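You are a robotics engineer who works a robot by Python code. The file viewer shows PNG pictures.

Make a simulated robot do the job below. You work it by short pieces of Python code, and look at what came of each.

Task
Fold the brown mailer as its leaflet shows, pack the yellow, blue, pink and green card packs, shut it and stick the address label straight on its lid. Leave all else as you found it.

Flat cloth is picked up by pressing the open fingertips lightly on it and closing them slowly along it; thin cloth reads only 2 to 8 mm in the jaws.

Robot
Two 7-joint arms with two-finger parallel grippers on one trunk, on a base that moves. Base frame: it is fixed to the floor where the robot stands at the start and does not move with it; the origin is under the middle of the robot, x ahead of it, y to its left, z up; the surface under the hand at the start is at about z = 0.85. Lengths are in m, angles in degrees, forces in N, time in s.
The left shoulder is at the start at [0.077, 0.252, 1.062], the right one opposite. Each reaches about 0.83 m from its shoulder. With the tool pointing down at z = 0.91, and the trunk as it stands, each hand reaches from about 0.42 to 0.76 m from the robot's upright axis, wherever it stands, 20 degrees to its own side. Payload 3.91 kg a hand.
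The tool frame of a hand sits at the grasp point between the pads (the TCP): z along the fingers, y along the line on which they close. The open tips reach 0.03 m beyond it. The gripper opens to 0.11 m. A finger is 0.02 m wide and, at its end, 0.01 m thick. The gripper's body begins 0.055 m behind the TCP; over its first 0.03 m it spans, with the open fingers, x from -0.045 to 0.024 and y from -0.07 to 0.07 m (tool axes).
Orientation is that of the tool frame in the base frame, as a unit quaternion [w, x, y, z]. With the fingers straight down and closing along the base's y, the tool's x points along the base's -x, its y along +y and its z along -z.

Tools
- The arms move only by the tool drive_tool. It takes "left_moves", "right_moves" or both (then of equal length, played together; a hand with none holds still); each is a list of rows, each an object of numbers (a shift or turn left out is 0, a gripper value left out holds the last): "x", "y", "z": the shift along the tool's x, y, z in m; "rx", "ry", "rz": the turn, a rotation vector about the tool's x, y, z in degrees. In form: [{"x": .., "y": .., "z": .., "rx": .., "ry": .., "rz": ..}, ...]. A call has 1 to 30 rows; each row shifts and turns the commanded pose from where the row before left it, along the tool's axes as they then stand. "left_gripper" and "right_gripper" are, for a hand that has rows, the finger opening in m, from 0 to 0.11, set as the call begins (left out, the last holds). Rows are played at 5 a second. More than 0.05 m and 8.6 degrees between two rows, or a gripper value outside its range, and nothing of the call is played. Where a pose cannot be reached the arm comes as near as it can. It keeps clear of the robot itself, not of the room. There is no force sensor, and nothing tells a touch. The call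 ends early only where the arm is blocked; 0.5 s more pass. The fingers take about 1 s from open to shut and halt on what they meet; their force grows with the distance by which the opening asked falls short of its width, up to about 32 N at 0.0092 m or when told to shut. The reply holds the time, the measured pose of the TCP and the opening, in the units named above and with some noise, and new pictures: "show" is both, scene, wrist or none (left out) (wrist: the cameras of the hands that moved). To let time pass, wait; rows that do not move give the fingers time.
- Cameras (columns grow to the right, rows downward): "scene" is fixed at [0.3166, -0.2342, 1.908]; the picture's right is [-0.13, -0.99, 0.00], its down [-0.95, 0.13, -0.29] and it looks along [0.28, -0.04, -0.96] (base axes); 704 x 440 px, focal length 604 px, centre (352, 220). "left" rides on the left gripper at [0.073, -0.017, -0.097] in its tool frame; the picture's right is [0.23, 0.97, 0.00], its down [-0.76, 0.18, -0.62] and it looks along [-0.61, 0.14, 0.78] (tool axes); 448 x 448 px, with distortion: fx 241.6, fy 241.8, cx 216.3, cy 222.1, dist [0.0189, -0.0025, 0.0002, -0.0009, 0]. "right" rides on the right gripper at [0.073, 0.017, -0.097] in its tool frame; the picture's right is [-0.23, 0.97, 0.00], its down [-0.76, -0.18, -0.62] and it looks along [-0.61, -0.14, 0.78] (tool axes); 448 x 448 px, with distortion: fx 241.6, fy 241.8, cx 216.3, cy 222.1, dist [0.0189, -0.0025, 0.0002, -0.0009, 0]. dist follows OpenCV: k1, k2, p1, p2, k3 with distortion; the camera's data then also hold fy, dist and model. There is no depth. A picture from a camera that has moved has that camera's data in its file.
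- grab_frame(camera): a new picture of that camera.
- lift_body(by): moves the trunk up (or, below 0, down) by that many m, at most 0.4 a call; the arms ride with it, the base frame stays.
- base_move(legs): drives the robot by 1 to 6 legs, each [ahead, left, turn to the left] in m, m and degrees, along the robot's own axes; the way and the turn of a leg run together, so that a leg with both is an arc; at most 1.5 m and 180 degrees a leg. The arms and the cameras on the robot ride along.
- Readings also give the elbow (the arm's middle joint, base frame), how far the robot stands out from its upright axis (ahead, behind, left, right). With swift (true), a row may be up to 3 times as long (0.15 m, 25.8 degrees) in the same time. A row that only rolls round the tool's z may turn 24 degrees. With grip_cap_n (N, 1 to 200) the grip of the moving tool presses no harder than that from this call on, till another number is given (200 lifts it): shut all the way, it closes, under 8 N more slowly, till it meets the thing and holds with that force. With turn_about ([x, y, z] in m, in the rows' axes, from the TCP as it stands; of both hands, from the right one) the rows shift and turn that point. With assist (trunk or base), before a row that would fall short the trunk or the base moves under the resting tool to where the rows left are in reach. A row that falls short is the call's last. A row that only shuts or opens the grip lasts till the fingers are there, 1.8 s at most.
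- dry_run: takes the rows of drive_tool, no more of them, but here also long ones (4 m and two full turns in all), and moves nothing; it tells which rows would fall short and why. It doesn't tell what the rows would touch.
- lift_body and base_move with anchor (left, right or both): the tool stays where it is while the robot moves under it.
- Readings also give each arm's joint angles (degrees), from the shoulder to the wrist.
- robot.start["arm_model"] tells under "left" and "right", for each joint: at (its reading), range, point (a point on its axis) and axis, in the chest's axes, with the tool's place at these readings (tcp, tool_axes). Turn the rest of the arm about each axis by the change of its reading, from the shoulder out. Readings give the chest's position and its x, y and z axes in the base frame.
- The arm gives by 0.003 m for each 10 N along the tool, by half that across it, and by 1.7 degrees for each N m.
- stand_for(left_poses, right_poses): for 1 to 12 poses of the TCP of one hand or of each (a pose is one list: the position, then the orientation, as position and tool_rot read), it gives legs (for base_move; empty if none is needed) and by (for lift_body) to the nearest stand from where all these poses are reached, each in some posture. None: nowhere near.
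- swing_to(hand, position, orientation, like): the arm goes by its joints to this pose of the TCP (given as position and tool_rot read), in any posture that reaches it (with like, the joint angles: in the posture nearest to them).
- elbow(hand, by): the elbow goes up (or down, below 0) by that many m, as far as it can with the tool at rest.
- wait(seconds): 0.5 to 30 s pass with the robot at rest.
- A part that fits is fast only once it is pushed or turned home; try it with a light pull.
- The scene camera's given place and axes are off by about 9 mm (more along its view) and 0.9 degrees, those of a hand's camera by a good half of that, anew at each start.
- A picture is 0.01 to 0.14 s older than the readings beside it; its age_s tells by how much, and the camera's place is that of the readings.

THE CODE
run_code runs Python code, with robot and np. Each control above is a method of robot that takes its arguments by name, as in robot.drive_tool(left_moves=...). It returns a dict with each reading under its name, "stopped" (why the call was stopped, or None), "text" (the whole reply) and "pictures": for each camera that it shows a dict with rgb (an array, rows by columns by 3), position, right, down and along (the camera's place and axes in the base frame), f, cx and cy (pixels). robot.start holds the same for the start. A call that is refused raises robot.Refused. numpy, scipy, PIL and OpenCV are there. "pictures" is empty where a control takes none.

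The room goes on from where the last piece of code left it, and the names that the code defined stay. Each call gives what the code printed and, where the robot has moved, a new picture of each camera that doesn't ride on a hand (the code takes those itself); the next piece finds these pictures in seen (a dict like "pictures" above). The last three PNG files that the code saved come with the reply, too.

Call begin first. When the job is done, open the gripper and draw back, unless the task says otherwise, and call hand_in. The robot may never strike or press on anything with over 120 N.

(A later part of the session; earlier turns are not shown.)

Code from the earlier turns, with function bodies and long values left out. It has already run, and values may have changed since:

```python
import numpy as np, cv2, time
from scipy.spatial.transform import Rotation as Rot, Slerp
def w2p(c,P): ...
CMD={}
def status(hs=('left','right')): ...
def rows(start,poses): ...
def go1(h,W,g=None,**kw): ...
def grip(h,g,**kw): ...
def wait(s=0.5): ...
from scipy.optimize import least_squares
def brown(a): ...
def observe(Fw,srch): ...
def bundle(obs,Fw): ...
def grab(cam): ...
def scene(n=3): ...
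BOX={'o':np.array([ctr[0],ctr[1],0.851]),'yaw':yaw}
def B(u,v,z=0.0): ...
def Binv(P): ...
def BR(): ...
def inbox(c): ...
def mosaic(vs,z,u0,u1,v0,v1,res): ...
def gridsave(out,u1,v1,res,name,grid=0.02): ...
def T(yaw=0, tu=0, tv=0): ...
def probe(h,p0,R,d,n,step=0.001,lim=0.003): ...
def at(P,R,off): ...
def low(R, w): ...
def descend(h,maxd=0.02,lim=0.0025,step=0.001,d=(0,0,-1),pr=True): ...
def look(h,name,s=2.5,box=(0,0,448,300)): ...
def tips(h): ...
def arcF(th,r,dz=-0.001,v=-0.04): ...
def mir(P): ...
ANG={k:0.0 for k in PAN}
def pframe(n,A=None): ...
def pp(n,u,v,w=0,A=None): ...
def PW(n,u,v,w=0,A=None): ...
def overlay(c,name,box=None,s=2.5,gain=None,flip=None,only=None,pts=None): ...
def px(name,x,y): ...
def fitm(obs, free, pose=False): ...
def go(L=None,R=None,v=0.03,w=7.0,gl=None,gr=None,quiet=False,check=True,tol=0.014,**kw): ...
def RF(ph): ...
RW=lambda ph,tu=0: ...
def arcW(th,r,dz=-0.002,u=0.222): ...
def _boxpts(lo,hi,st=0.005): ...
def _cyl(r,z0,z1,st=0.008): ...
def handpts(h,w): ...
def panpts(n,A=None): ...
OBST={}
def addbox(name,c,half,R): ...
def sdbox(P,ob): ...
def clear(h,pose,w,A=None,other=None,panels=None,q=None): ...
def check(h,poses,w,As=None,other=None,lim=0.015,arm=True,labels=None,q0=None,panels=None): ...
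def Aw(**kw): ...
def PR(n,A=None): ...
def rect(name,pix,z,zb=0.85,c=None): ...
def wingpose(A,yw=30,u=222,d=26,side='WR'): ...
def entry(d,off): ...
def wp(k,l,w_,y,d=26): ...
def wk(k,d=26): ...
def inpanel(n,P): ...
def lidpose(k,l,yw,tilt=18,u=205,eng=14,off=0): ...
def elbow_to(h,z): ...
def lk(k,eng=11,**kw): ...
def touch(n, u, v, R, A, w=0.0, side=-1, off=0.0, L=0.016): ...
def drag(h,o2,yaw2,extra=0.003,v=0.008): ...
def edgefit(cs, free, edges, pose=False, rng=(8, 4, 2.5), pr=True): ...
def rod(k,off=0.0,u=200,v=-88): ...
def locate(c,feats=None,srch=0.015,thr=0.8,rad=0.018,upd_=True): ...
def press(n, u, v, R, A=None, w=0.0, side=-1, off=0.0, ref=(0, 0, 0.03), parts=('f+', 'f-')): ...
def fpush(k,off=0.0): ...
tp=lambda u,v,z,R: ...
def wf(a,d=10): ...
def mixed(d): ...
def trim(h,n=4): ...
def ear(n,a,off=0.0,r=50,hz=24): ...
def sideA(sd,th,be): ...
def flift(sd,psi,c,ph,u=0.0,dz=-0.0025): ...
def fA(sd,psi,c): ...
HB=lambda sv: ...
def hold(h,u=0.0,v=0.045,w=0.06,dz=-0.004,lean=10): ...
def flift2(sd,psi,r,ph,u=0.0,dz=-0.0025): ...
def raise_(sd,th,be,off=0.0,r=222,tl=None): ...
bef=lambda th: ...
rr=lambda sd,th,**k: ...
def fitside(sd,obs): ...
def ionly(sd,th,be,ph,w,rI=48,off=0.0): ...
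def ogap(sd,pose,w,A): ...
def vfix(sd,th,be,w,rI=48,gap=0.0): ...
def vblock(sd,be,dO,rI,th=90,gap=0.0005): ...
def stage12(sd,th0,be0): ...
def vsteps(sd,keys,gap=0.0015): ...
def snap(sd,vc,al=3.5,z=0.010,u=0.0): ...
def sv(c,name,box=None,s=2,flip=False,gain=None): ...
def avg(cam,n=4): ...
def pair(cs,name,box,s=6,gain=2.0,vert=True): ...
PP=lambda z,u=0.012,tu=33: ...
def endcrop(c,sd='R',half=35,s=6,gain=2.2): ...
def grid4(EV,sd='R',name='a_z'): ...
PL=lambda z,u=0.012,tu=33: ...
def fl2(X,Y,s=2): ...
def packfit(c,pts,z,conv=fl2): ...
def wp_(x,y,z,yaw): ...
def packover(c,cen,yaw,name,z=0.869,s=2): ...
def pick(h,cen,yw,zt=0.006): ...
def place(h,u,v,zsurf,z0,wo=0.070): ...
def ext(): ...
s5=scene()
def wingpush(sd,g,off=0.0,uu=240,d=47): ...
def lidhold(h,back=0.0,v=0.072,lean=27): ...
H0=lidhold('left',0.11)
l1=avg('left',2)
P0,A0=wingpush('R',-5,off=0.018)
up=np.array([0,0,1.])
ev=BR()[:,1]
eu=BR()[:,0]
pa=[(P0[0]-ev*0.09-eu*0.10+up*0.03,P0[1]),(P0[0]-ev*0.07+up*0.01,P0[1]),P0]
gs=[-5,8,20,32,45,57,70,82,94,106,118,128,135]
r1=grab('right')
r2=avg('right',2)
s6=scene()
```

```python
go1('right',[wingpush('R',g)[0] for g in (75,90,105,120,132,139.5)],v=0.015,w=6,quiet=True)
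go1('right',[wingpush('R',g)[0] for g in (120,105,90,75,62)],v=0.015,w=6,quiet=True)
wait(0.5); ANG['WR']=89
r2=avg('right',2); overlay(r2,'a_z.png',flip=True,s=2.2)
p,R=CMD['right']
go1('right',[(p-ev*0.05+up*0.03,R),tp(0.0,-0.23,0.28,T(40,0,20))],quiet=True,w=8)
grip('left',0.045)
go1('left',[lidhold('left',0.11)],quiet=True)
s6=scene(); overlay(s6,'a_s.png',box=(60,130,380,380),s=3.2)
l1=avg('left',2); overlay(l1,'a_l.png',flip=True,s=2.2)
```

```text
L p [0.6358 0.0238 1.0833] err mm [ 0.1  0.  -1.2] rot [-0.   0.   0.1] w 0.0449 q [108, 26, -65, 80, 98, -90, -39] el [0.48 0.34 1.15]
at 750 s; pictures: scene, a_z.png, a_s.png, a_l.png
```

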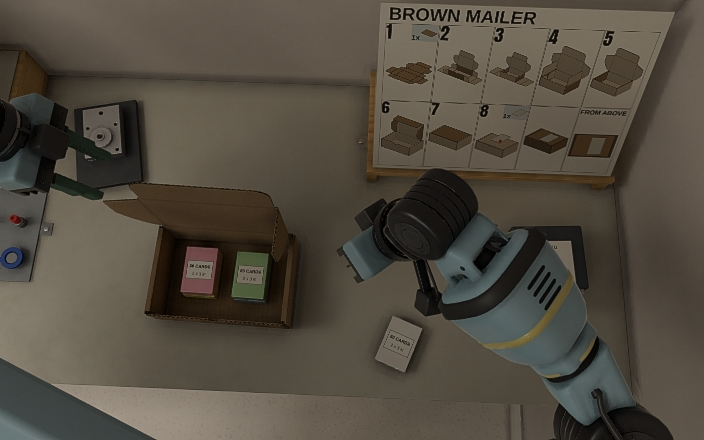

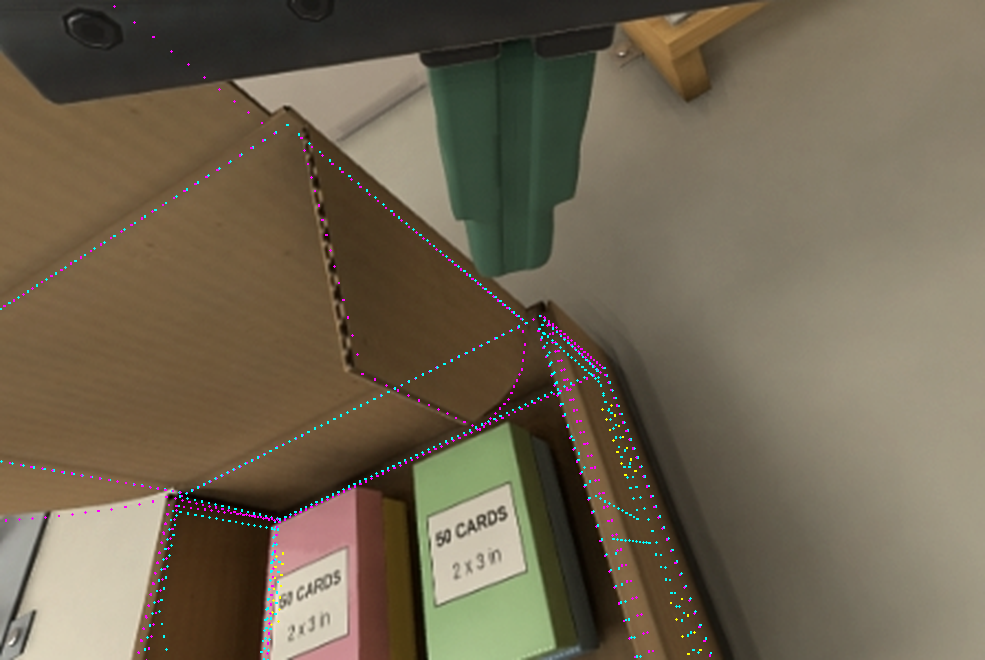

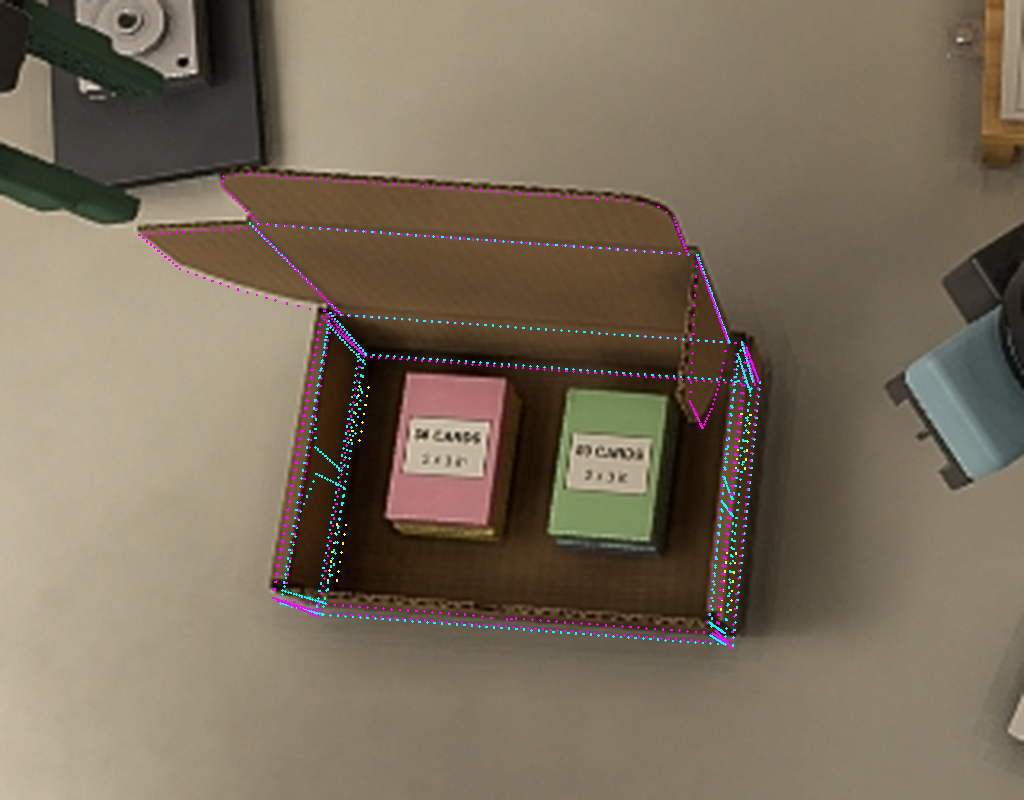

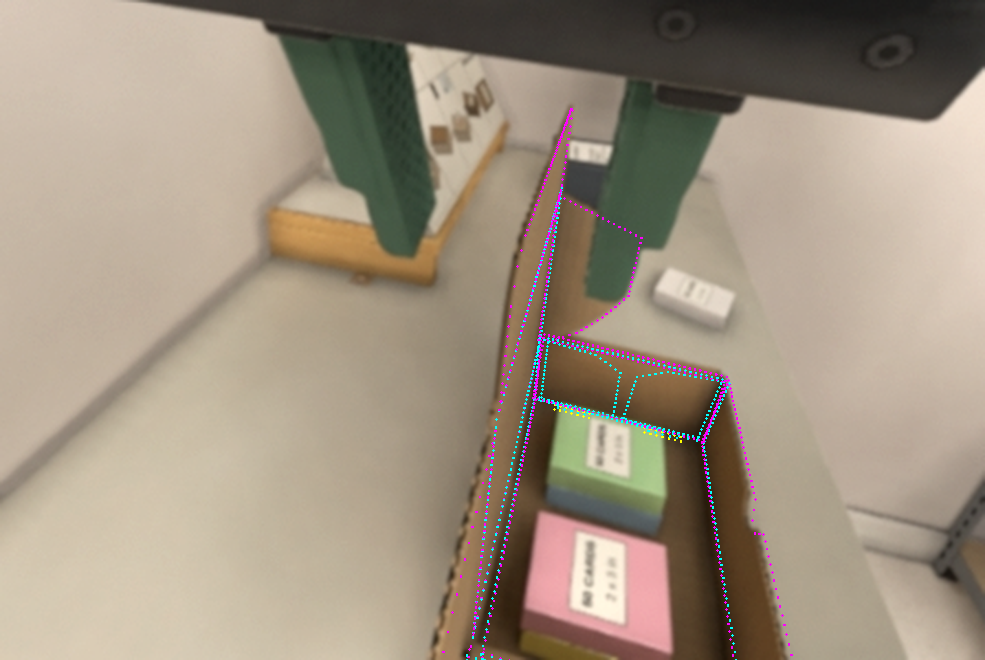

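```python
TREF=(s5,BOX['o'].copy(),BOX['yaw'])
def track(s,pts=((-0.075,0.112,0.04),(-0.075,-0.112,0.04),(-0.01,0.113,0.075),(-0.01,-0.113,0.075)),half=13,ref=None,apply=True):
    sr,o,yw=ref or TREF; old=dict(BOX); BOX.update(o=o.copy(),yaw=yw)
    Ir=brown(sr['rgb']).astype(np.float32); I=brown(s['rgb']).astype(np.float32)
    Ir=cv2.GaussianBlur(Ir,(0,0),0.8); I=cv2.GaussianBlur(I,(0,0),0.8)
    O=[]
    for q in pts[:2]:
        x,y=np.ravel(w2p(sr,B(*q))).round().astype(int)
        t=Ir[y-half:y+half+1,x-half:x+half+1]; m=22
        Rr_=cv2.matchTemplate(I[y-half-m:y+half+m+1,x-half-m:x+half+m+1],t,cv2.TM_CCOEFF_NORMED)
        j,i=np.unravel_index(Rr_.argmax(),Rr_.shape)
        dx=(Rr_[j,i-1]-Rr_[j,i+1])/(2*(Rr_[j,i-1]-2*Rr_[j,i]+Rr_[j,i+1])); dy=(Rr_[j-1,i]-Rr_[j+1,i])/(2*(Rr_[j-1,i]-2*Rr_[j,i]+Rr_[j+1,i]))
        O.append((q,np.ravel(w2p(sr,B(*q)))+[i-m+dx,j-m+dy],Rr_[j,i]))
    def f(x):
        BOX.update(o=o+np.array([x[0],x[1],0])/1000,yaw=yw+x[2]); return np.ravel([np.ravel(w2p(s,B(*q)))-p for q,p,_ in O])
    r=least_squares(f,[0,0,0]); f(r.x); print('shift mm/deg',np.round(r.x,2),'res',np.round(r.fun,2),'ncc',[round(float(k[2]),2) for k in O],np.round(BOX['o'],4),round(BOX['yaw'],2))
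    if not apply: BOX.update(old)
track(s6)
go(L=[tp(0.03,0.24,0.28,T(-45,0,-25))],R=[tp(0.05,-0.19,0.32,T(80,0,25))],gr=0.045,quiet=True,w=8)
go1('right',[lidhold('right',0.11)],quiet=True)
r1=avg('right',2); overlay(r1,'a_r.png',flip=True,s=2.2)
check('right',[lidhold('right',b) for b in (0.08,0.05,0.02,0.003)],0.045,lim=0.02)
```

```text
shift mm/deg [ 4.02 -0.4  -0.15] res [ 0.08  0.01 -0.08 -0.01] ncc [0.99, 1.0] [ 0.5433 -0.0458  0.85  ] -11.63
0 q [123  33 -78  79 112 -87 -37] m28 
1 q [121  32 -79  81 110 -84 -36] m31 
2 q [119  31 -80  82 108 -81 -35] m34 f+/WR:19
3 q [118  31 -81  83 107 -79 -35] m36 body/tuck:10 f+/WR:18
at 753 s; pictures: scene, a_r.png
```

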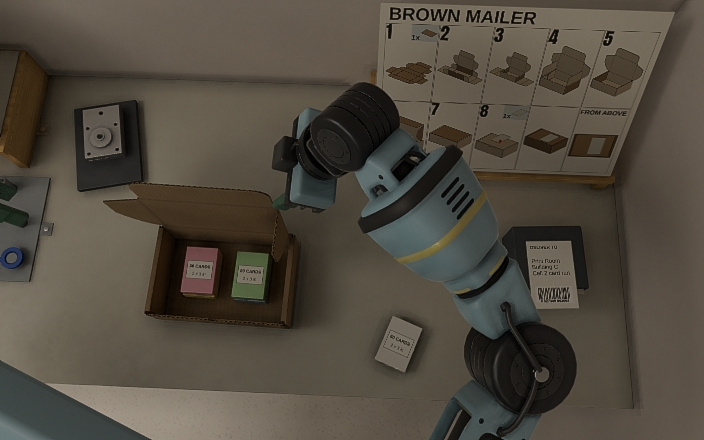

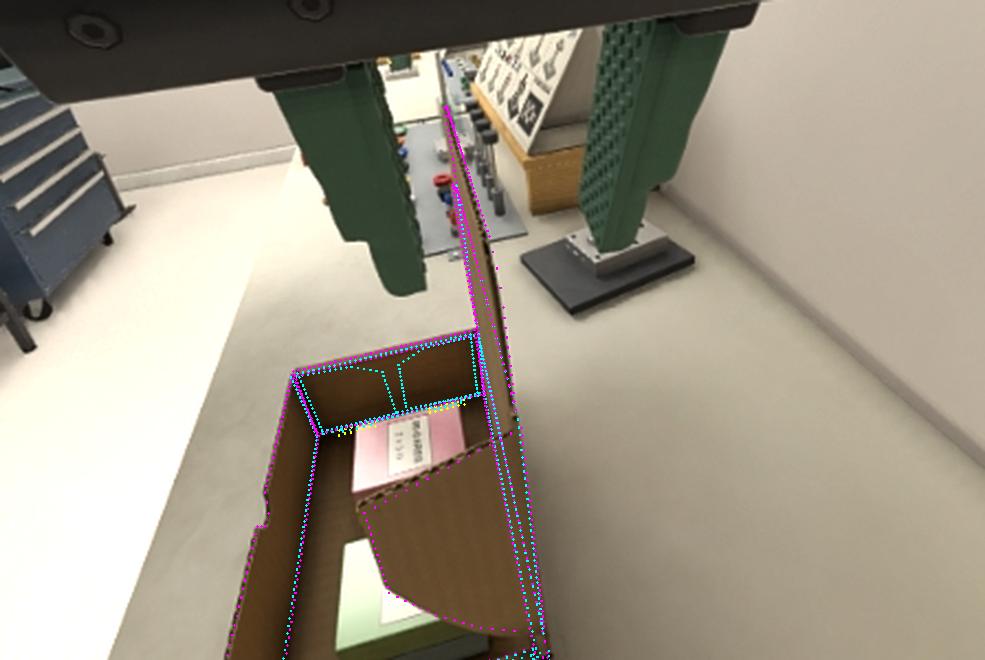

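```python
go1('right',[lidhold('right',0.03),lidhold('right',0.003)],v=0.015,quiet=True)
grip('right',0.0,grip_cap_n=200); tips('right')
ev=BR()[:,1]; eu=BR()[:,0]
P0,A0=wingpush('L',-2,off=0.018)
pa=[(P0[0]+ev*0.09-eu*0.06+up*0.07,P0[1]),(P0[0]+ev*0.07+up*0.015,P0[1]),P0]
check('left',pa,0.0,As=[A0]*3,other=(CMD['right'],0.003),lim=0.05)
go1('left',pa,g=0.0,quiet=True); status()
l1=avg('left',2); overlay(l1,'a_l.png',flip=True,s=2.2)
```

```text
R p [ 0.6058 -0.1466  1.0857] err mm [1.  0.7 1.2] rot [-0.1  0.2  0.2] w 0.0026 q [119, 31, -82, 83, 108, -79, -35] el [ 0.35 -0.42  1.19]
right tips (box mm) [array([ 80.2, -72.6, 208.9]), array([ 82.8, -72.6, 208.9])]
0 q [ 112   45  -67   76  114 -100   33] m15 
1 q [110  34 -69  58 109 -97  23] m17 
2 q [108  29 -70  62 108 -92  30] m23 f+/WL:18 f-/WL:18
L p [0.689  0.0938 1.0407] err mm [ 0.6 -0.3 -1.2] rot [ 0.1  0.1 -0.1] w 0.0003 q [108, 29, -70, 61, 108, -92, 30] el [0.48 0.36 1.14]
R p [ 0.606  -0.1468  1.0857] err mm [1.2 0.5 1.2] rot [-0.1  0.   0.2] w 0.0025 q [119, 31, -82, 83, 108, -79, -35] el [ 0.35 -0.42  1.2 ]
at 758 s; pictures: scene, a_l.png
```

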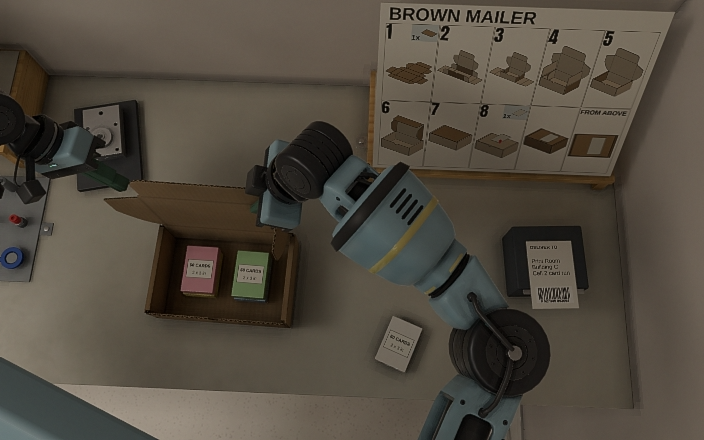

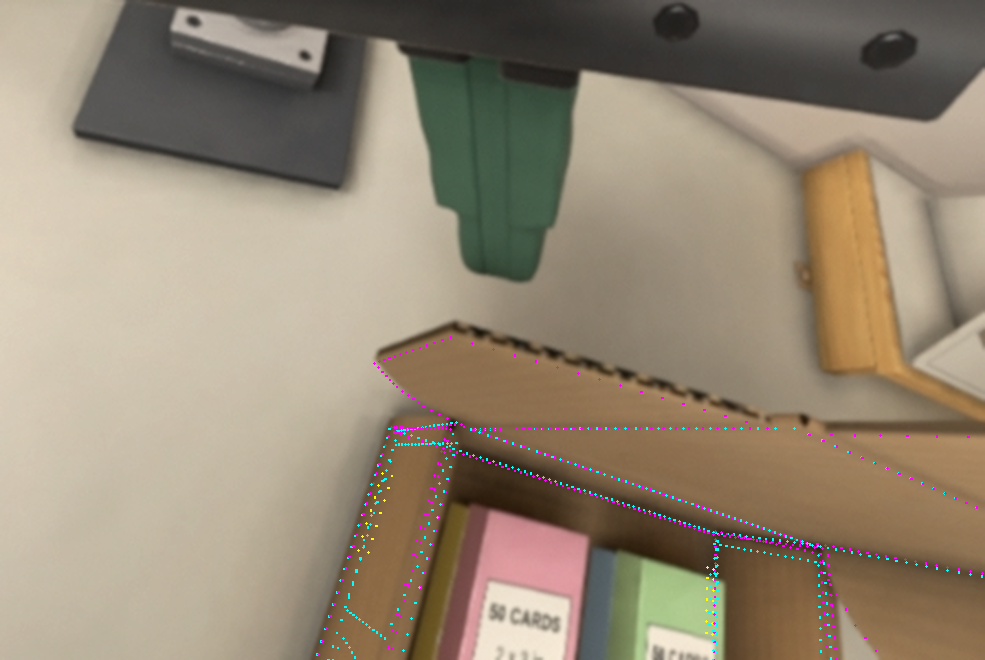

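```python
gs=[-2,8,20,32,45,57,70,82,94,106,118,128,138]
go1('left',[wingpush('L',g)[0] for g in gs],v=0.015,w=6,quiet=True)
ANG['WL']=138
l1=grab('left'); overlay(l1,'a_l.png',flip=True,s=2.2)
go1('left',[wingpush('L',g)[0] for g in (120,105,90,75,62)],v=0.015,w=6,quiet=True)
wait(1)
ANG['WL']=88
l2=avg('left',2); overlay(l2,'a_z.png',flip=True,s=2.2); r2=avg('right',2); overlay(r2,'a_r.png',flip=True,s=2.2)
```

```text
at 765 s; pictures: scene, a_l.png, a_z.png, a_r.png
```

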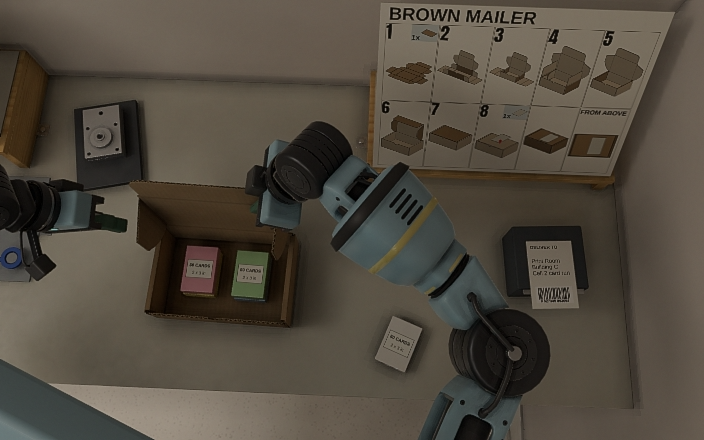

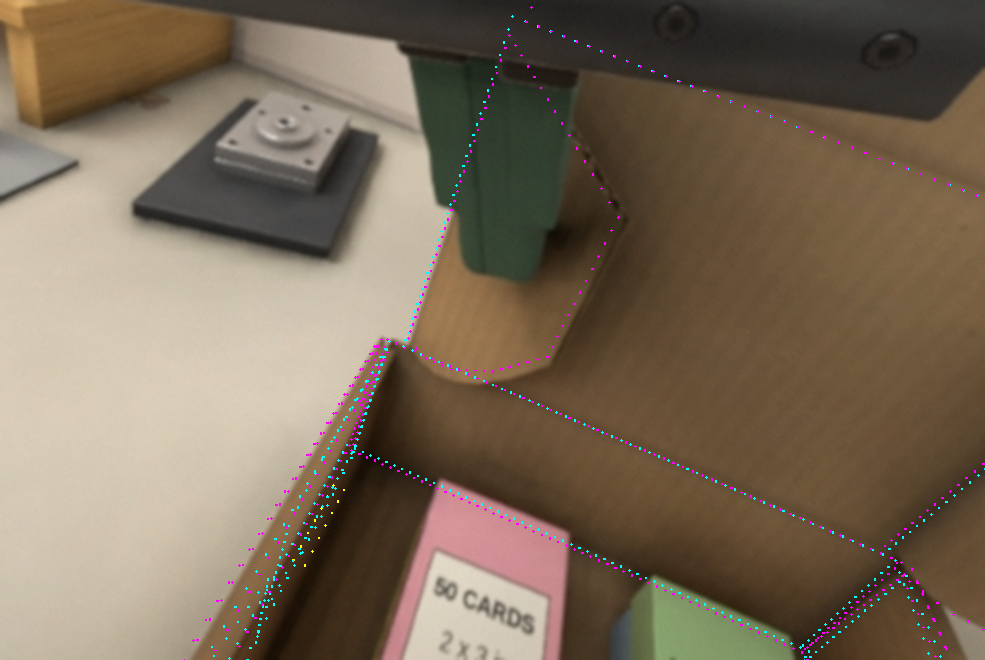

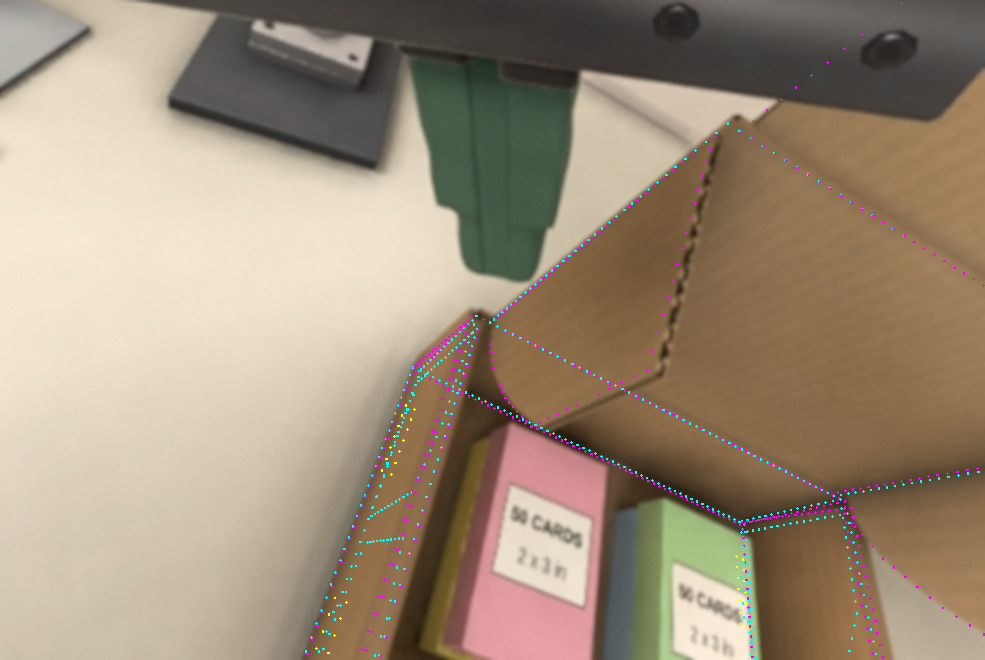

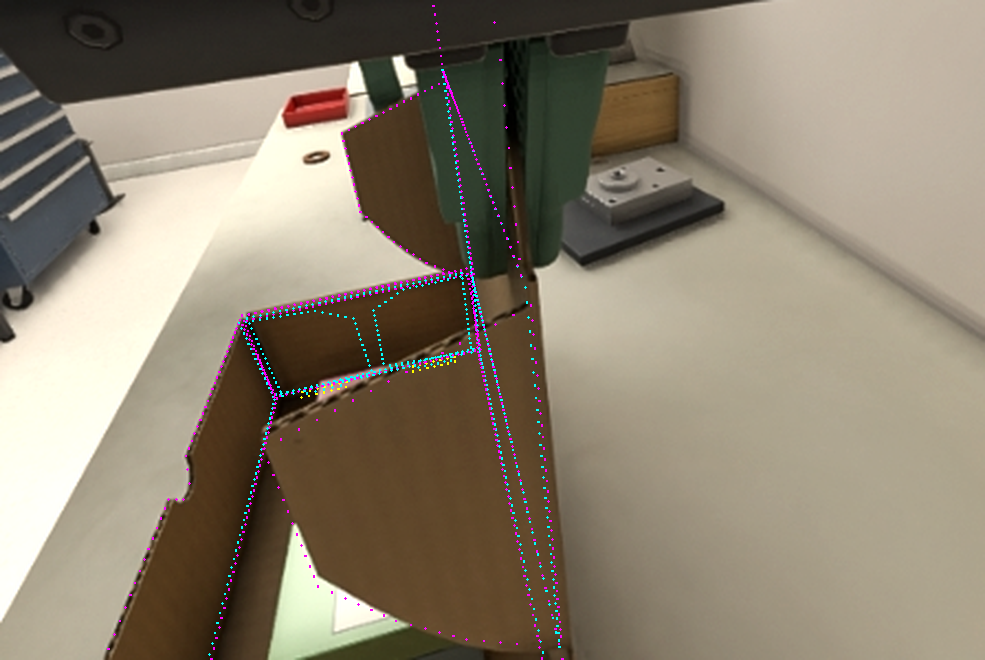

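```python
ANG['WL']=89.5
def tuckpose(g,lean=50,d=30,v=-35,back=0.0,lam=None):
    A=Aw(tuck=g) if lam is None else Aw(tuck=g,lid=lam)
    Rrel=PR('tuck',Aw(tuck=0,lid=90-ANG['K'])).T@T(90,0,lean)
    R=PR('tuck',A)@Rrel
    p,R=at(PW('tuck',291+d,v,0,A),R,(0,0,0.03))
    return (p-R[:,2]*back,R),A
for lean in (45,55):
    print(lean)
    S=[tuckpose(g,lean) for g in (0,25,50,75,90,102)]+[tuckpose(55,lean,back=0.08)]
    check('right',[s[0] for s in S],0.003,As=[s[1] for s in S],lim=0.03)
```

```text
45
0 q [113  32 -74  83 115 -70 -38] m45 f-/tuck:1 f+/tuck:1 body/tuck:19 f-/lid:22 f+/lid:22
1 q [114  41 -78 104  94 -52 -34] m39 f+/tuck:1 f-/tuck:1 body/tuck:19 f-/lid:22 f+/lid:22
2 q [110  46 -82 120  58 -40 -21] m24 f-/tuck:1 f+/tuck:1 body/tuck:19 f+/lid:22 f-/lid:22
3 q [ 95  48 -79 127  15 -38 -13] m16 f-/tuck:1 f+/tuck:1 body/tuck:19 body/WR:19 f-/lid:22 f+/lid:22
4 q [ 83  47 -74 127 -10 -34 -12] m17 f+/tuck:1 f-/tuck:1 body/WR:11 f+/WR:19 body/tuck:19 f+/lid:22 f-/lid:22
5 q [ 72  45 -68 123 -31 -27 -10] m20 f-/tuck:1 f+/tuck:1 body/WR:2 f+/WR:11 body/tuck:19 f+/lid:19 f-/WR:20 f-/lid:22
6 q [116  60 -83 133  59 -39 -21] m11 f-/tuck:17 f+/tuck:17
55
0 q [107  35 -70  85 119 -63 -43] m44 f-/tuck:1 f+/tuck:1 body/tuck:17 f-/lid:21 f+/lid:21
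1 q [106  43 -72 103 102 -46 -45] m41 f-/tuck:1 f+/tuck:1 body/tuck:17 f-/lid:21 f+/lid:21
2 q [103  48 -76 116  73 -31 -41] m27 f-/tuck:1 f+/tuck:1 body/tuck:17 f+/lid:21 f-/lid:21
3 q [ 89  49 -71 122  33 -23 -34] m21 f-/tuck:1 f+/tuck:1 body/WR:13 body/tuck:17 f-/lid:21 f+/lid:21 f+/WR:27
4 q [ 77  48 -64 122  13 -17 -36] m22 f-/tuck:1 f+/tuck:1 body/WR:7 f+/WR:11 body/tuck:17 f+/lid:21 f-/lid:21 f-/WR:28
5 q [ 67  44 -57 119   0 -10 -40] m25 f+/tuck:1 f-/tuck:1 f+/WR:1 body/WR:1 f-/WR:15 body/tuck:17 f+/lid:18 f-/lid:21
6 q [116  64 -88 127  79 -22 -45] m17 f-/tuck:12 f+/tuck:12
at 765 s; pictures: none, as the robot has not moved
```

```python
TP=lambda g,**k: tuckpose(g,42,36,-35,**k)
S=[TP(g) for g in (0,25,50,75,90,97)]
check('right',[s[0] for s in S],0.003,As=[s[1] for s in S],lim=0.02)
p,R=CMD['left']
go1('left',[(p+ev*0.05+up*0.01,R),tp(-0.02,0.24,0.16,T(0,10,-15))],quiet=True)
grip('right',0.02)
go1('right',[lidhold('right',0.035),TP(0)[0]],v=0.015,quiet=True)
grip('right',0.0); tips('right')
print(robot.dry_run(right_moves=rows(CMD['right'],[TP(g)[0] for g in range(7,99,7)]))['text'][:600])
```

```text
0 q [115  30 -75  81 115 -72 -37] m42 f-/tuck:1 f+/tuck:1
1 q [116  40 -79 104  93 -55 -31] m39 f+/tuck:1 f-/tuck:1
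2 q [113  45 -84 121  56 -44 -17] m22 f-/tuck:1 f+/tuck:1
3 q [ 99  47 -82 130  12 -44  -8] m14 f+/tuck:1 f-/tuck:1
4 q [ 87  47 -80 129 -14 -41  -6] m15 f+/tuck:1 f-/tuck:1 body/WR:19
5 q [ 81  46 -78 127 -27 -38  -5] m17 f-/tuck:1 f+/tuck:1 body/WR:12
R p [ 0.6051 -0.1457  1.0862] err mm [0.3 1.6 1.7] rot [-0.2  0.1  0.1] w 0.0208 q [119, 31, -82, 83, 108, -79, -35] el [ 0.35 -0.41  1.19]
R p [ 0.6123 -0.1135  1.1269] err mm [-0.1  2.8  0.5] rot [ 0.1 -0.   0. ] w 0.0023 q [116, 30, -75, 81, 114, -72, -36] el [ 0.35 -0.41  1.18]
right tips (box mm) [array([ 79.7, -32.3, 254.7]), array([ 82. , -32.3, 254.6])]
every row is in reach
at 769 s; pictures: scene
```

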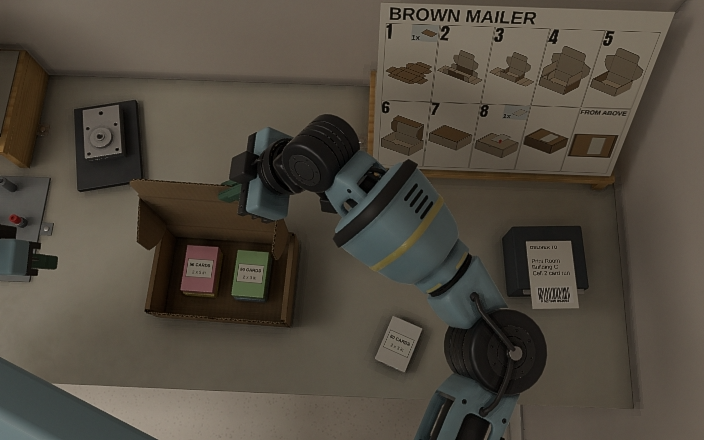

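```python
go1('right',[TP(g)[0] for g in range(7,57,7)],w=6,quiet=True); status(['right']); ANG['tuck']=56
s7=scene(); overlay(s7,'a_s.png',box=(60,130,380,380),s=3.2)
r1=avg('right',1); overlay(r1,'a_r.png',flip=True,s=2.2)
```

```text
R p [ 0.5634 -0.1061  1.101 ] err mm [-1.3  0.3 -0.6] rot [ 0.1  0.9 -0.1] w 0.0023 q [110, 46, -82, 124, 47, -46, -14] el [ 0.29 -0.48  1.15]
at 773 s; pictures: scene, a_s.png, a_r.png
```

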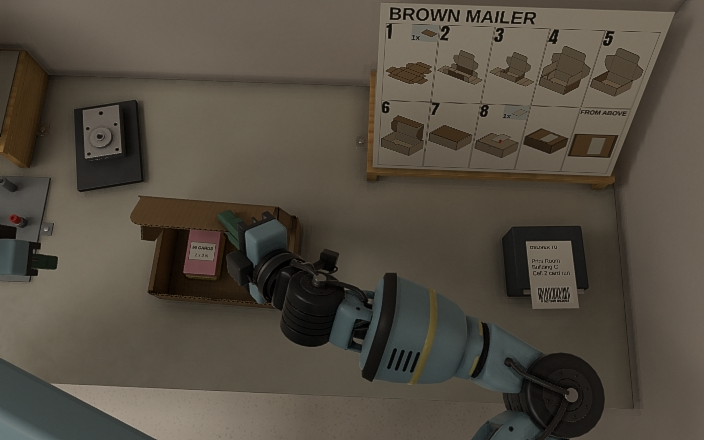

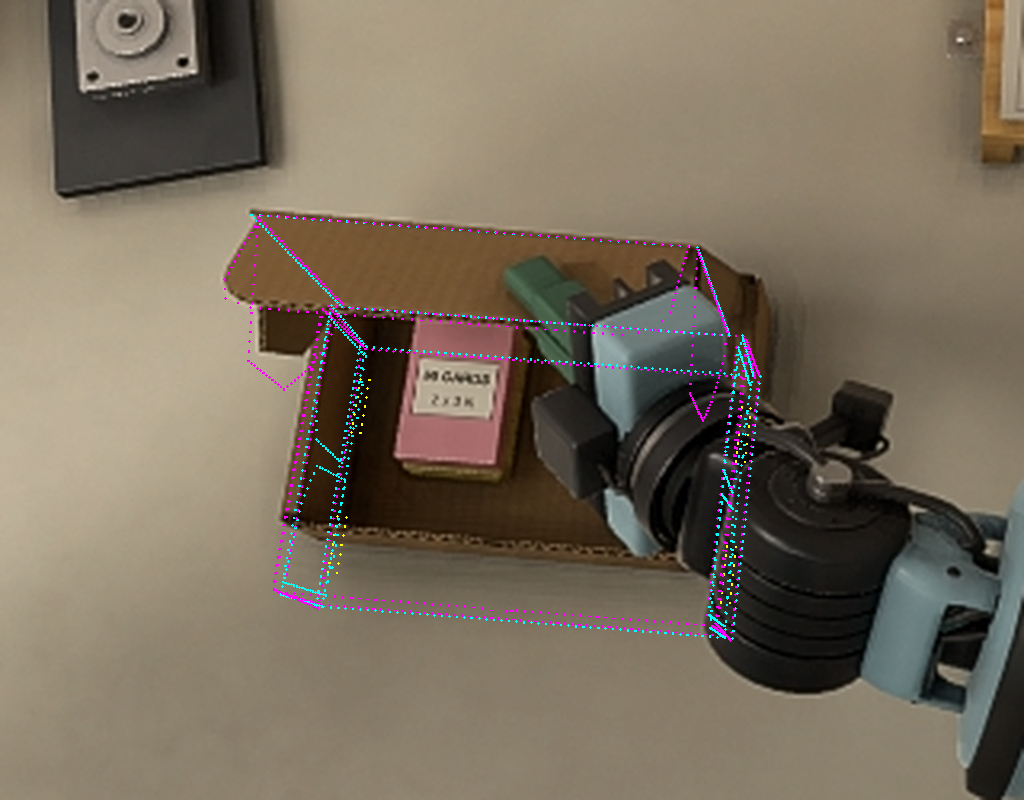

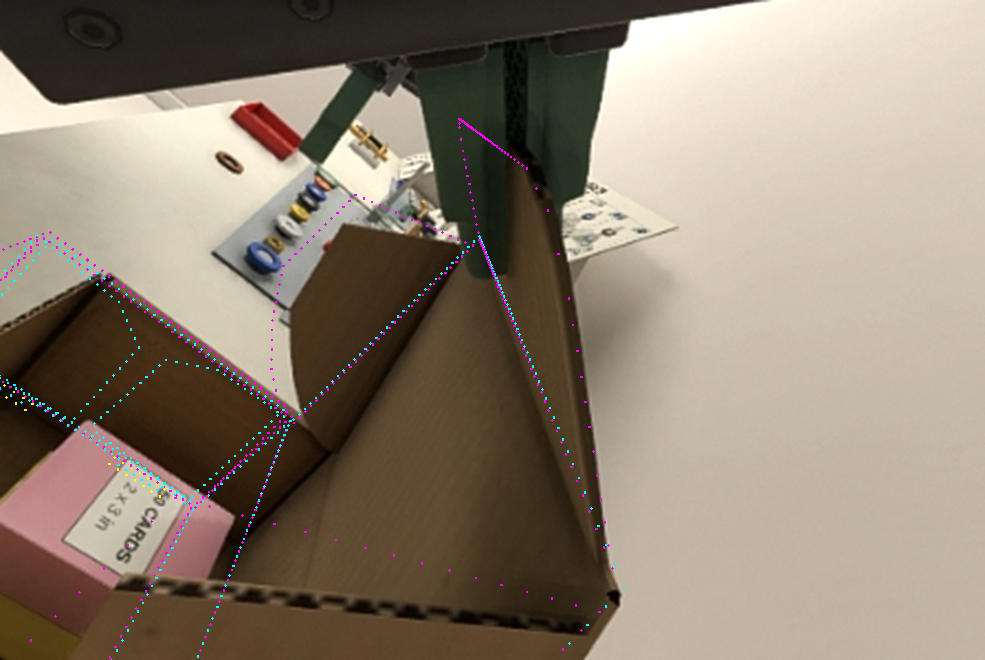

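```python
o_old=BOX['o'].copy()
path=[]
for t in (0.33,0.66,1.0):
    BOX['o']=o_old+eu*0.034*t; path.append(TP(56-34*t)[0])
go1('right',path,v=0.008,w=5,quiet=True); status(['right']); ANG['tuck']=22
s7=scene()
TREF2=TREF
def track(s,half=13,ref=None,apply=True,which=(0,1),m=12):
    pts=((-0.075,0.112,0.04),(-0.075,-0.112,0.04))
    sr,o,yw=ref or TREF; old=dict(BOX)
    Ir=cv2.GaussianBlur(brown(sr['rgb']).astype(np.float32),(0,0),0.8); I=cv2.GaussianBlur(brown(s['rgb']).astype(np.float32),(0,0),0.8)
    O=[]
    for q in [pts[i] for i in which]:
        BOX.update(old); x2,y2=np.ravel(w2p(s,B(*q))).round().astype(int)
        BOX.update(o=o.copy(),yaw=yw); pr=np.ravel(w2p(sr,B(*q))); x,y=pr.round().astype(int)
        t=Ir[y-half:y+half+1,x-half:x+half+1]
        Rr_=cv2.matchTemplate(I[y2-half-m:y2+half+m+1,x2-half-m:x2+half+m+1],t,cv2.TM_CCOEFF_NORMED)
        j,i=np.unravel_index(Rr_[1:-1,1:-1].argmax(),(2*m-1,2*m-1)); j+=1;i+=1
        dx=(Rr_[j,i-1]-Rr_[j,i+1])/(2*(Rr_[j,i-1]-2*Rr_[j,i]+Rr_[j,i+1])); dy=(Rr_[j-1,i]-Rr_[j+1,i])/(2*(Rr_[j-1,i]-2*Rr_[j,i]+Rr_[j+1,i]))
        O.append((q,pr+[x2-x+i-m+dx,y2-y+j-m+dy],Rr_[j,i]))
    def f(x):
        BOX.update(o=old['o']+np.array([x[0],x[1],0])/1000,yaw=old['yaw']+x[2]); return np.r_[np.ravel([np.ravel(w2p(s,B(*q)))-p for q,p,_ in O]),x[2]*0.01]
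    r=least_squares(f,[0,0,0]); f(r.x); print('shift mm/deg',np.round(r.x,2),'res',np.round(r.fun,2),'ncc',[round(float(k[2]),2) for k in O],np.round(BOX['o'],4),round(BOX['yaw'],2))
    if not apply: BOX.update(old)
track(s7,apply=False)
overlay(s7,'a_s.png',box=(60,110,380,360),s=3.2)
```

```text
R p [ 0.6241 -0.117   1.1248] err mm [-0.2  1.7  2.2] rot [0.1 0.  0.4] w 0.0022 q [118, 36, -80, 94, 101, -56, -39] el [ 0.33 -0.44  1.19]
shift mm/deg [-0.21 -1.06 -0.21] res [-0.04 -0.01  0.04  0.   -0.  ] ncc [0.99, 0.99] [ 0.5764 -0.0537  0.85  ] -11.85
at 775 s; pictures: scene, a_s.png
```

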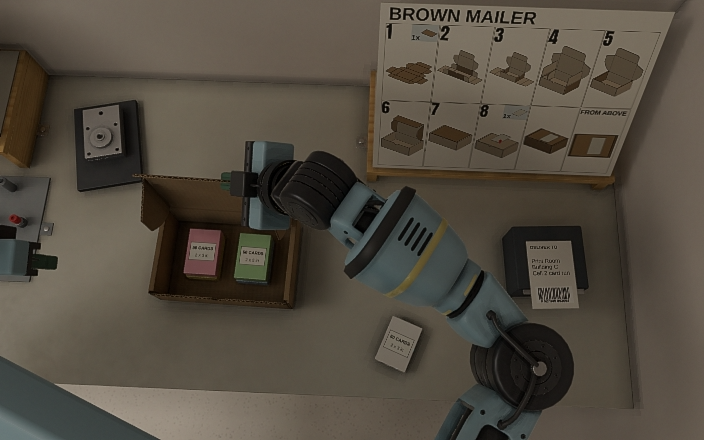

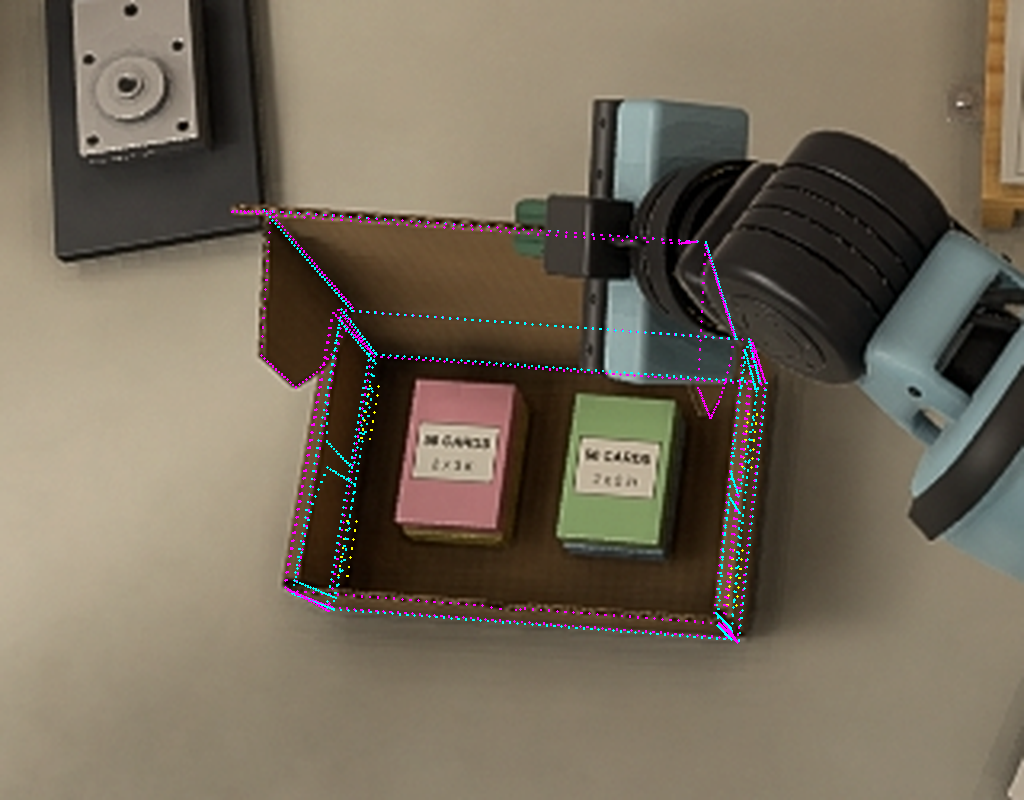

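```python
track(s7)
OBST['packs']=(B(0.012,0,0.023),np.array([0.042,0.073,0.023]),BR())
ev=BR()[:,1]; eu=BR()[:,0]
WC=0.04
def crest(dz=0.0,dv=0.0,u=-0.02,lean=66,tu=8):
    R=T(0,0,-lean); R=Rot.from_rotvec(np.radians(-tu)*np.array([0,0,-1.])).as_matrix()@R
    return at(B(u,0.1125+dv,0.0775+dz),R,(0,-WC/2,0.03))
print(np.round(BR().T@crest()[1][:,2],2))
Acl=Aw(lid=86.5+7,tuck=90)
Am=Aw(lid=45,tuck=85)
check('left',[crest(0.03,0.03),crest(0.01),crest(0),crest(0),crest(0)],WC,As=[ANG,ANG,ANG,Am,Acl],other=(TP(97)[0],0.003),lim=0.03)
go1('left',[crest(0.05,0.06),crest(0.012,0.0)],g=WC,quiet=True,w=8); status(['left']); tips('left')
l1=avg('left',2); overlay(l1,'a_l.png',flip=True,s=2.2)
```

```text
shift mm/deg [-0.21 -1.06 -0.21] res [-0.04 -0.01  0.04  0.   -0.  ] ncc [0.99, 0.99] [ 0.5764 -0.0537  0.85  ] -11.85
[ 0.13 -0.9  -0.41]
0 q [ 78  56 -63  98 130 -51  18] m33 
1 q [ 77  53 -66  98 127 -47  19] m36 f-/SL:11 f-/TL:11 f+/SL:11 f-/IL:11 f+/FL:16 f-/FL:16 f+/IL:17 f+/KL:25 f+/TL:26
2 q [ 76  52 -66  97 127 -47  18] m36 f-/SL:2 f-/TL:2 f-/IL:2 f-/FL:6 f+/SL:11 f+/FL:16 f+/IL:17 f-/KL:24 f+/KL:25
3 q [ 76  52 -66  97 127 -47  18] m36 f-/SL:2 f-/TL:2 f-/IL:2 f-/WL:3 f-/FL:6 f+/SL:11 f+/FL:16 f+/IL:17 f-/KL:24
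4 q [ 76  52 -66  97 127 -47  18] m36 f-/SL:2 f-/TL:2 f-/IL:2 f-/FL:6 f-/lid:7 f-/WL:7 f+/SL:11 f+/FL:16 f+/IL:17
L p [0.5802 0.0977 0.9317] err mm [-2.1  1.8 -1.7] rot [ 0.3  0.2 -0.4] w 0.0402 q [76, 53, -65, 98, 127, -47, 20] el [0.38 0.49 1.04]
left tips (box mm) [array([-24.9, 130.1,  51. ]), array([-22.6, 113.7,  87.7])]
at 777 s; pictures: scene, a_l.png
```

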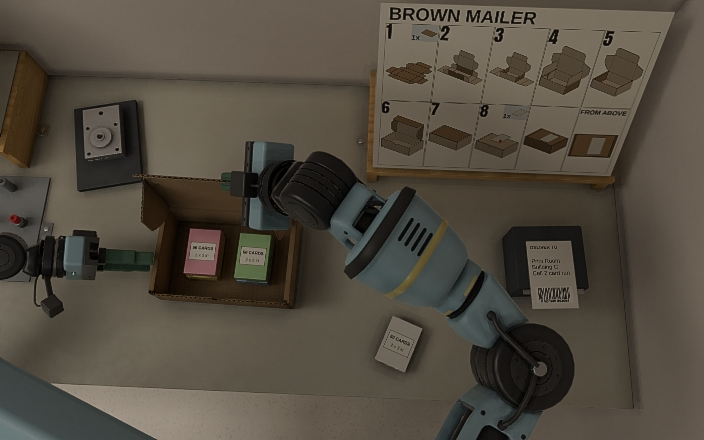

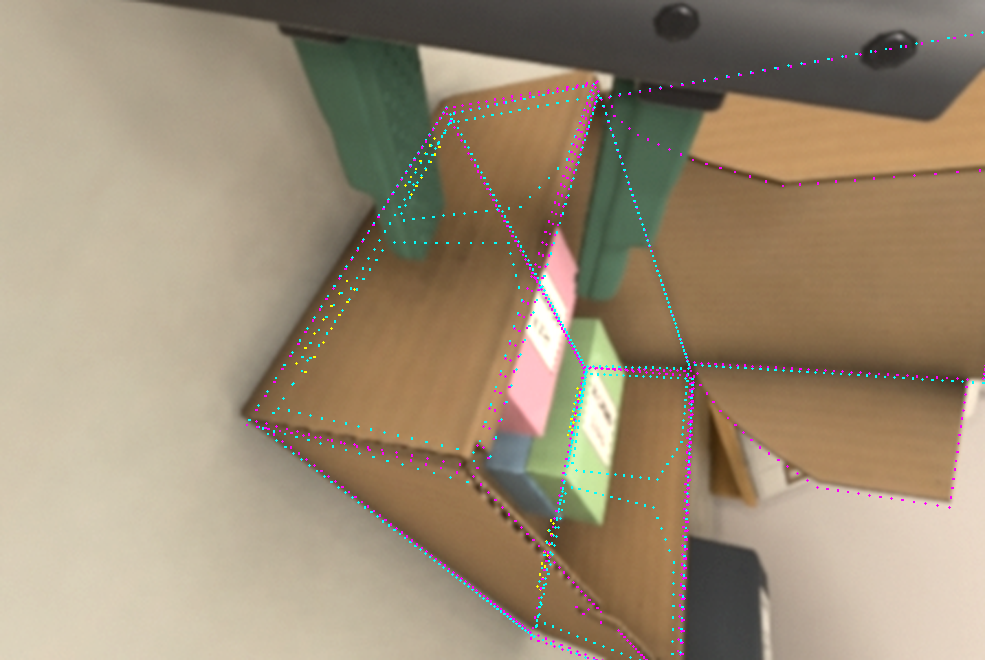

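```python
go1('left',[crest(0.0,0.001),crest(-0.007,0.001)],v=0.004,quiet=True); status(['left']); tips('left')
go1('right',[TP(g)[0] for g in (22,30,38,46,54,62)],w=6,quiet=True); status(['right']); ANG['tuck']=62
l1=avg('left',1); overlay(l1,'a_l.png',flip=True,s=2.2)
r1=avg('right',1); overlay(r1,'a_r.png',flip=True,s=2.2)
```

```text
L p [0.5824 0.0967 0.919 ] err mm [-0.1 -0.2  4.6] rot [-0.4  0.  -0.4] w 0.0416 q [74, 52, -64, 96, 128, -48, 17] el [0.37 0.49 1.03]
left tips (box mm) [array([-22.4, 129.5,  37.9]), array([-20.2, 113. ,  76. ])]
R p [ 0.5927 -0.1108  1.0971] err mm [-1.7  3.   0.7] rot [-0.2  0.1  0.1] w 0.0022 q [108, 45, -83, 120, 39, -40, -16] el [ 0.3  -0.48  1.14]
at 781 s; pictures: scene, a_l.png, a_r.png
```

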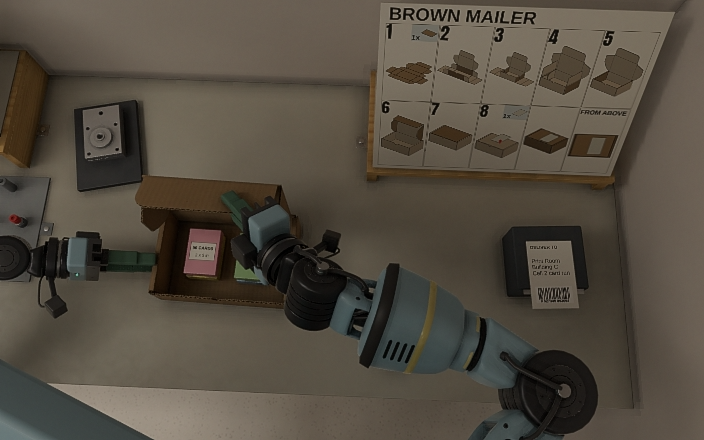

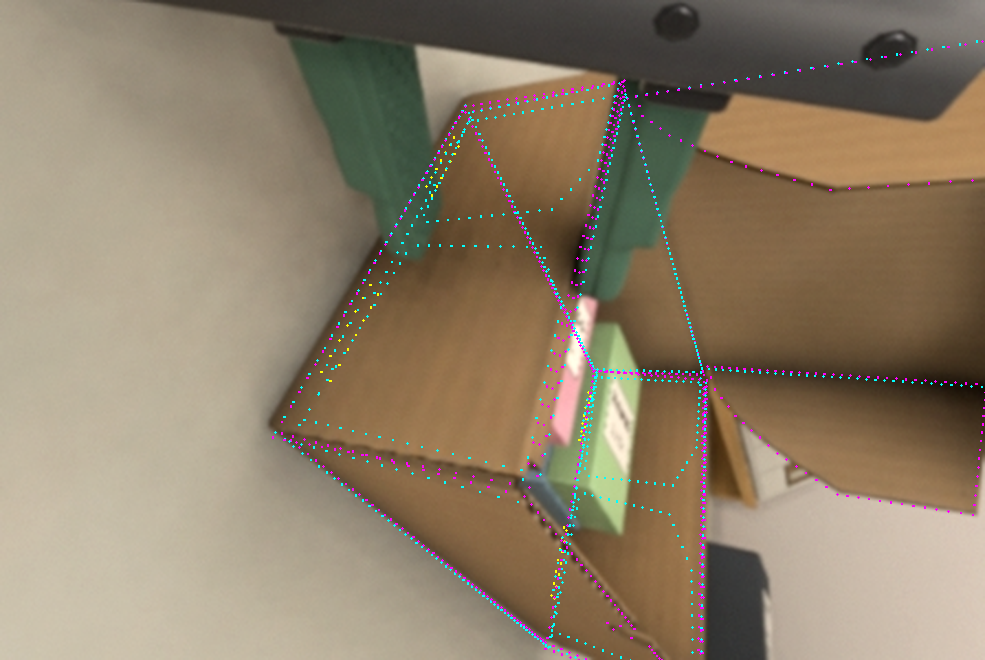

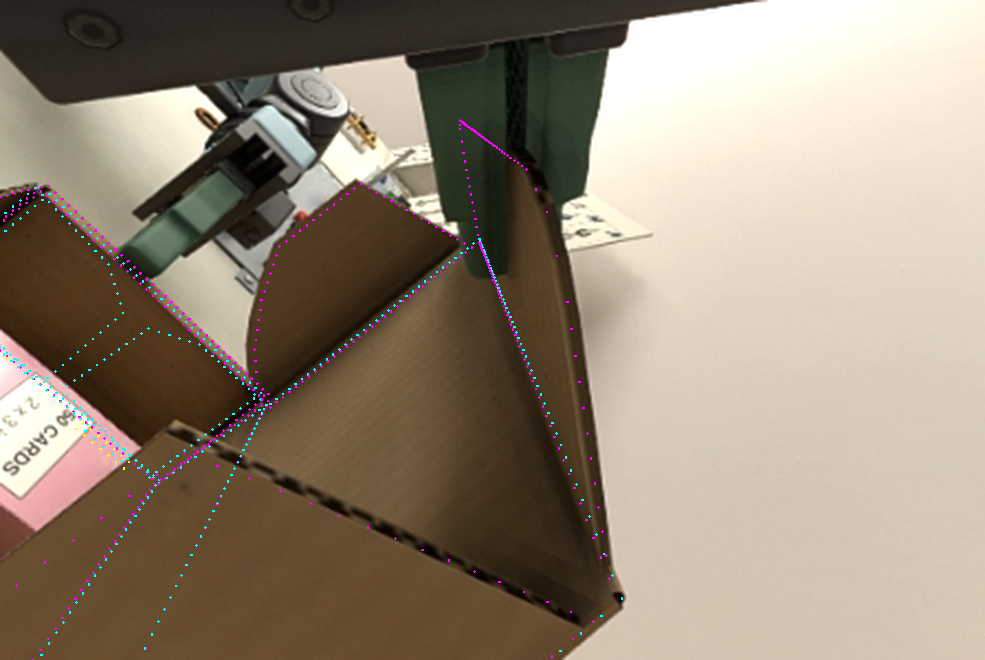

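```python
go1('right',[TP(g)[0] for g in (70,78,86,92,98)],w=6,quiet=True); status(['right']); ANG['tuck']=98
r1=avg('right',1); overlay(r1,'a_r.png',flip=True,s=2.2)
go1('right',[TP(g)[0] for g in (88,76,64,55)],w=6,quiet=True); ANG['tuck']=55
grip('right',0.03)
go1('right',[TP(55,back=0.07)[0]],quiet=True); status()
r2=avg('right',2); overlay(r2,'a_z.png',flip=True,s=2.2)
s8=scene(); overlay(s8,'a_s.png',box=(60,110,380,360),s=3.2)
```

```text
R p [ 0.5889 -0.1099  1.0618] err mm [1.3 2.5 0.8] rot [0.  0.1 0.3] w 0.0019 q [79, 43, -72, 121, -24, -32, -9] el [ 0.26 -0.46  1.02]
R p [ 0.5972 -0.1115  1.1017] err mm [-0.9  3.1 -0.7] rot [-0.2 -0.1 -0.1] w 0.0305 q [113, 44, -85, 117, 50, -40, -18] el [ 0.3  -0.48  1.16]
L p [0.5826 0.0968 0.9188] err mm [ 0.1 -0.1  4.4] rot [-0.6  0.2 -0.3] w 0.0414 q [74, 52, -64, 96, 128, -48, 16] el [0.38 0.48 1.03]
R p [ 0.546  -0.1513  1.1308] err mm [-1.3  0.5 -2.2] rot [-0.  -0.1 -0.2] w 0.0305 q [118, 55, -85, 128, 57, -41, -19] el [ 0.25 -0.51  1.18]
at 788 s; pictures: scene, a_r.png, a_z.png, a_s.png
```

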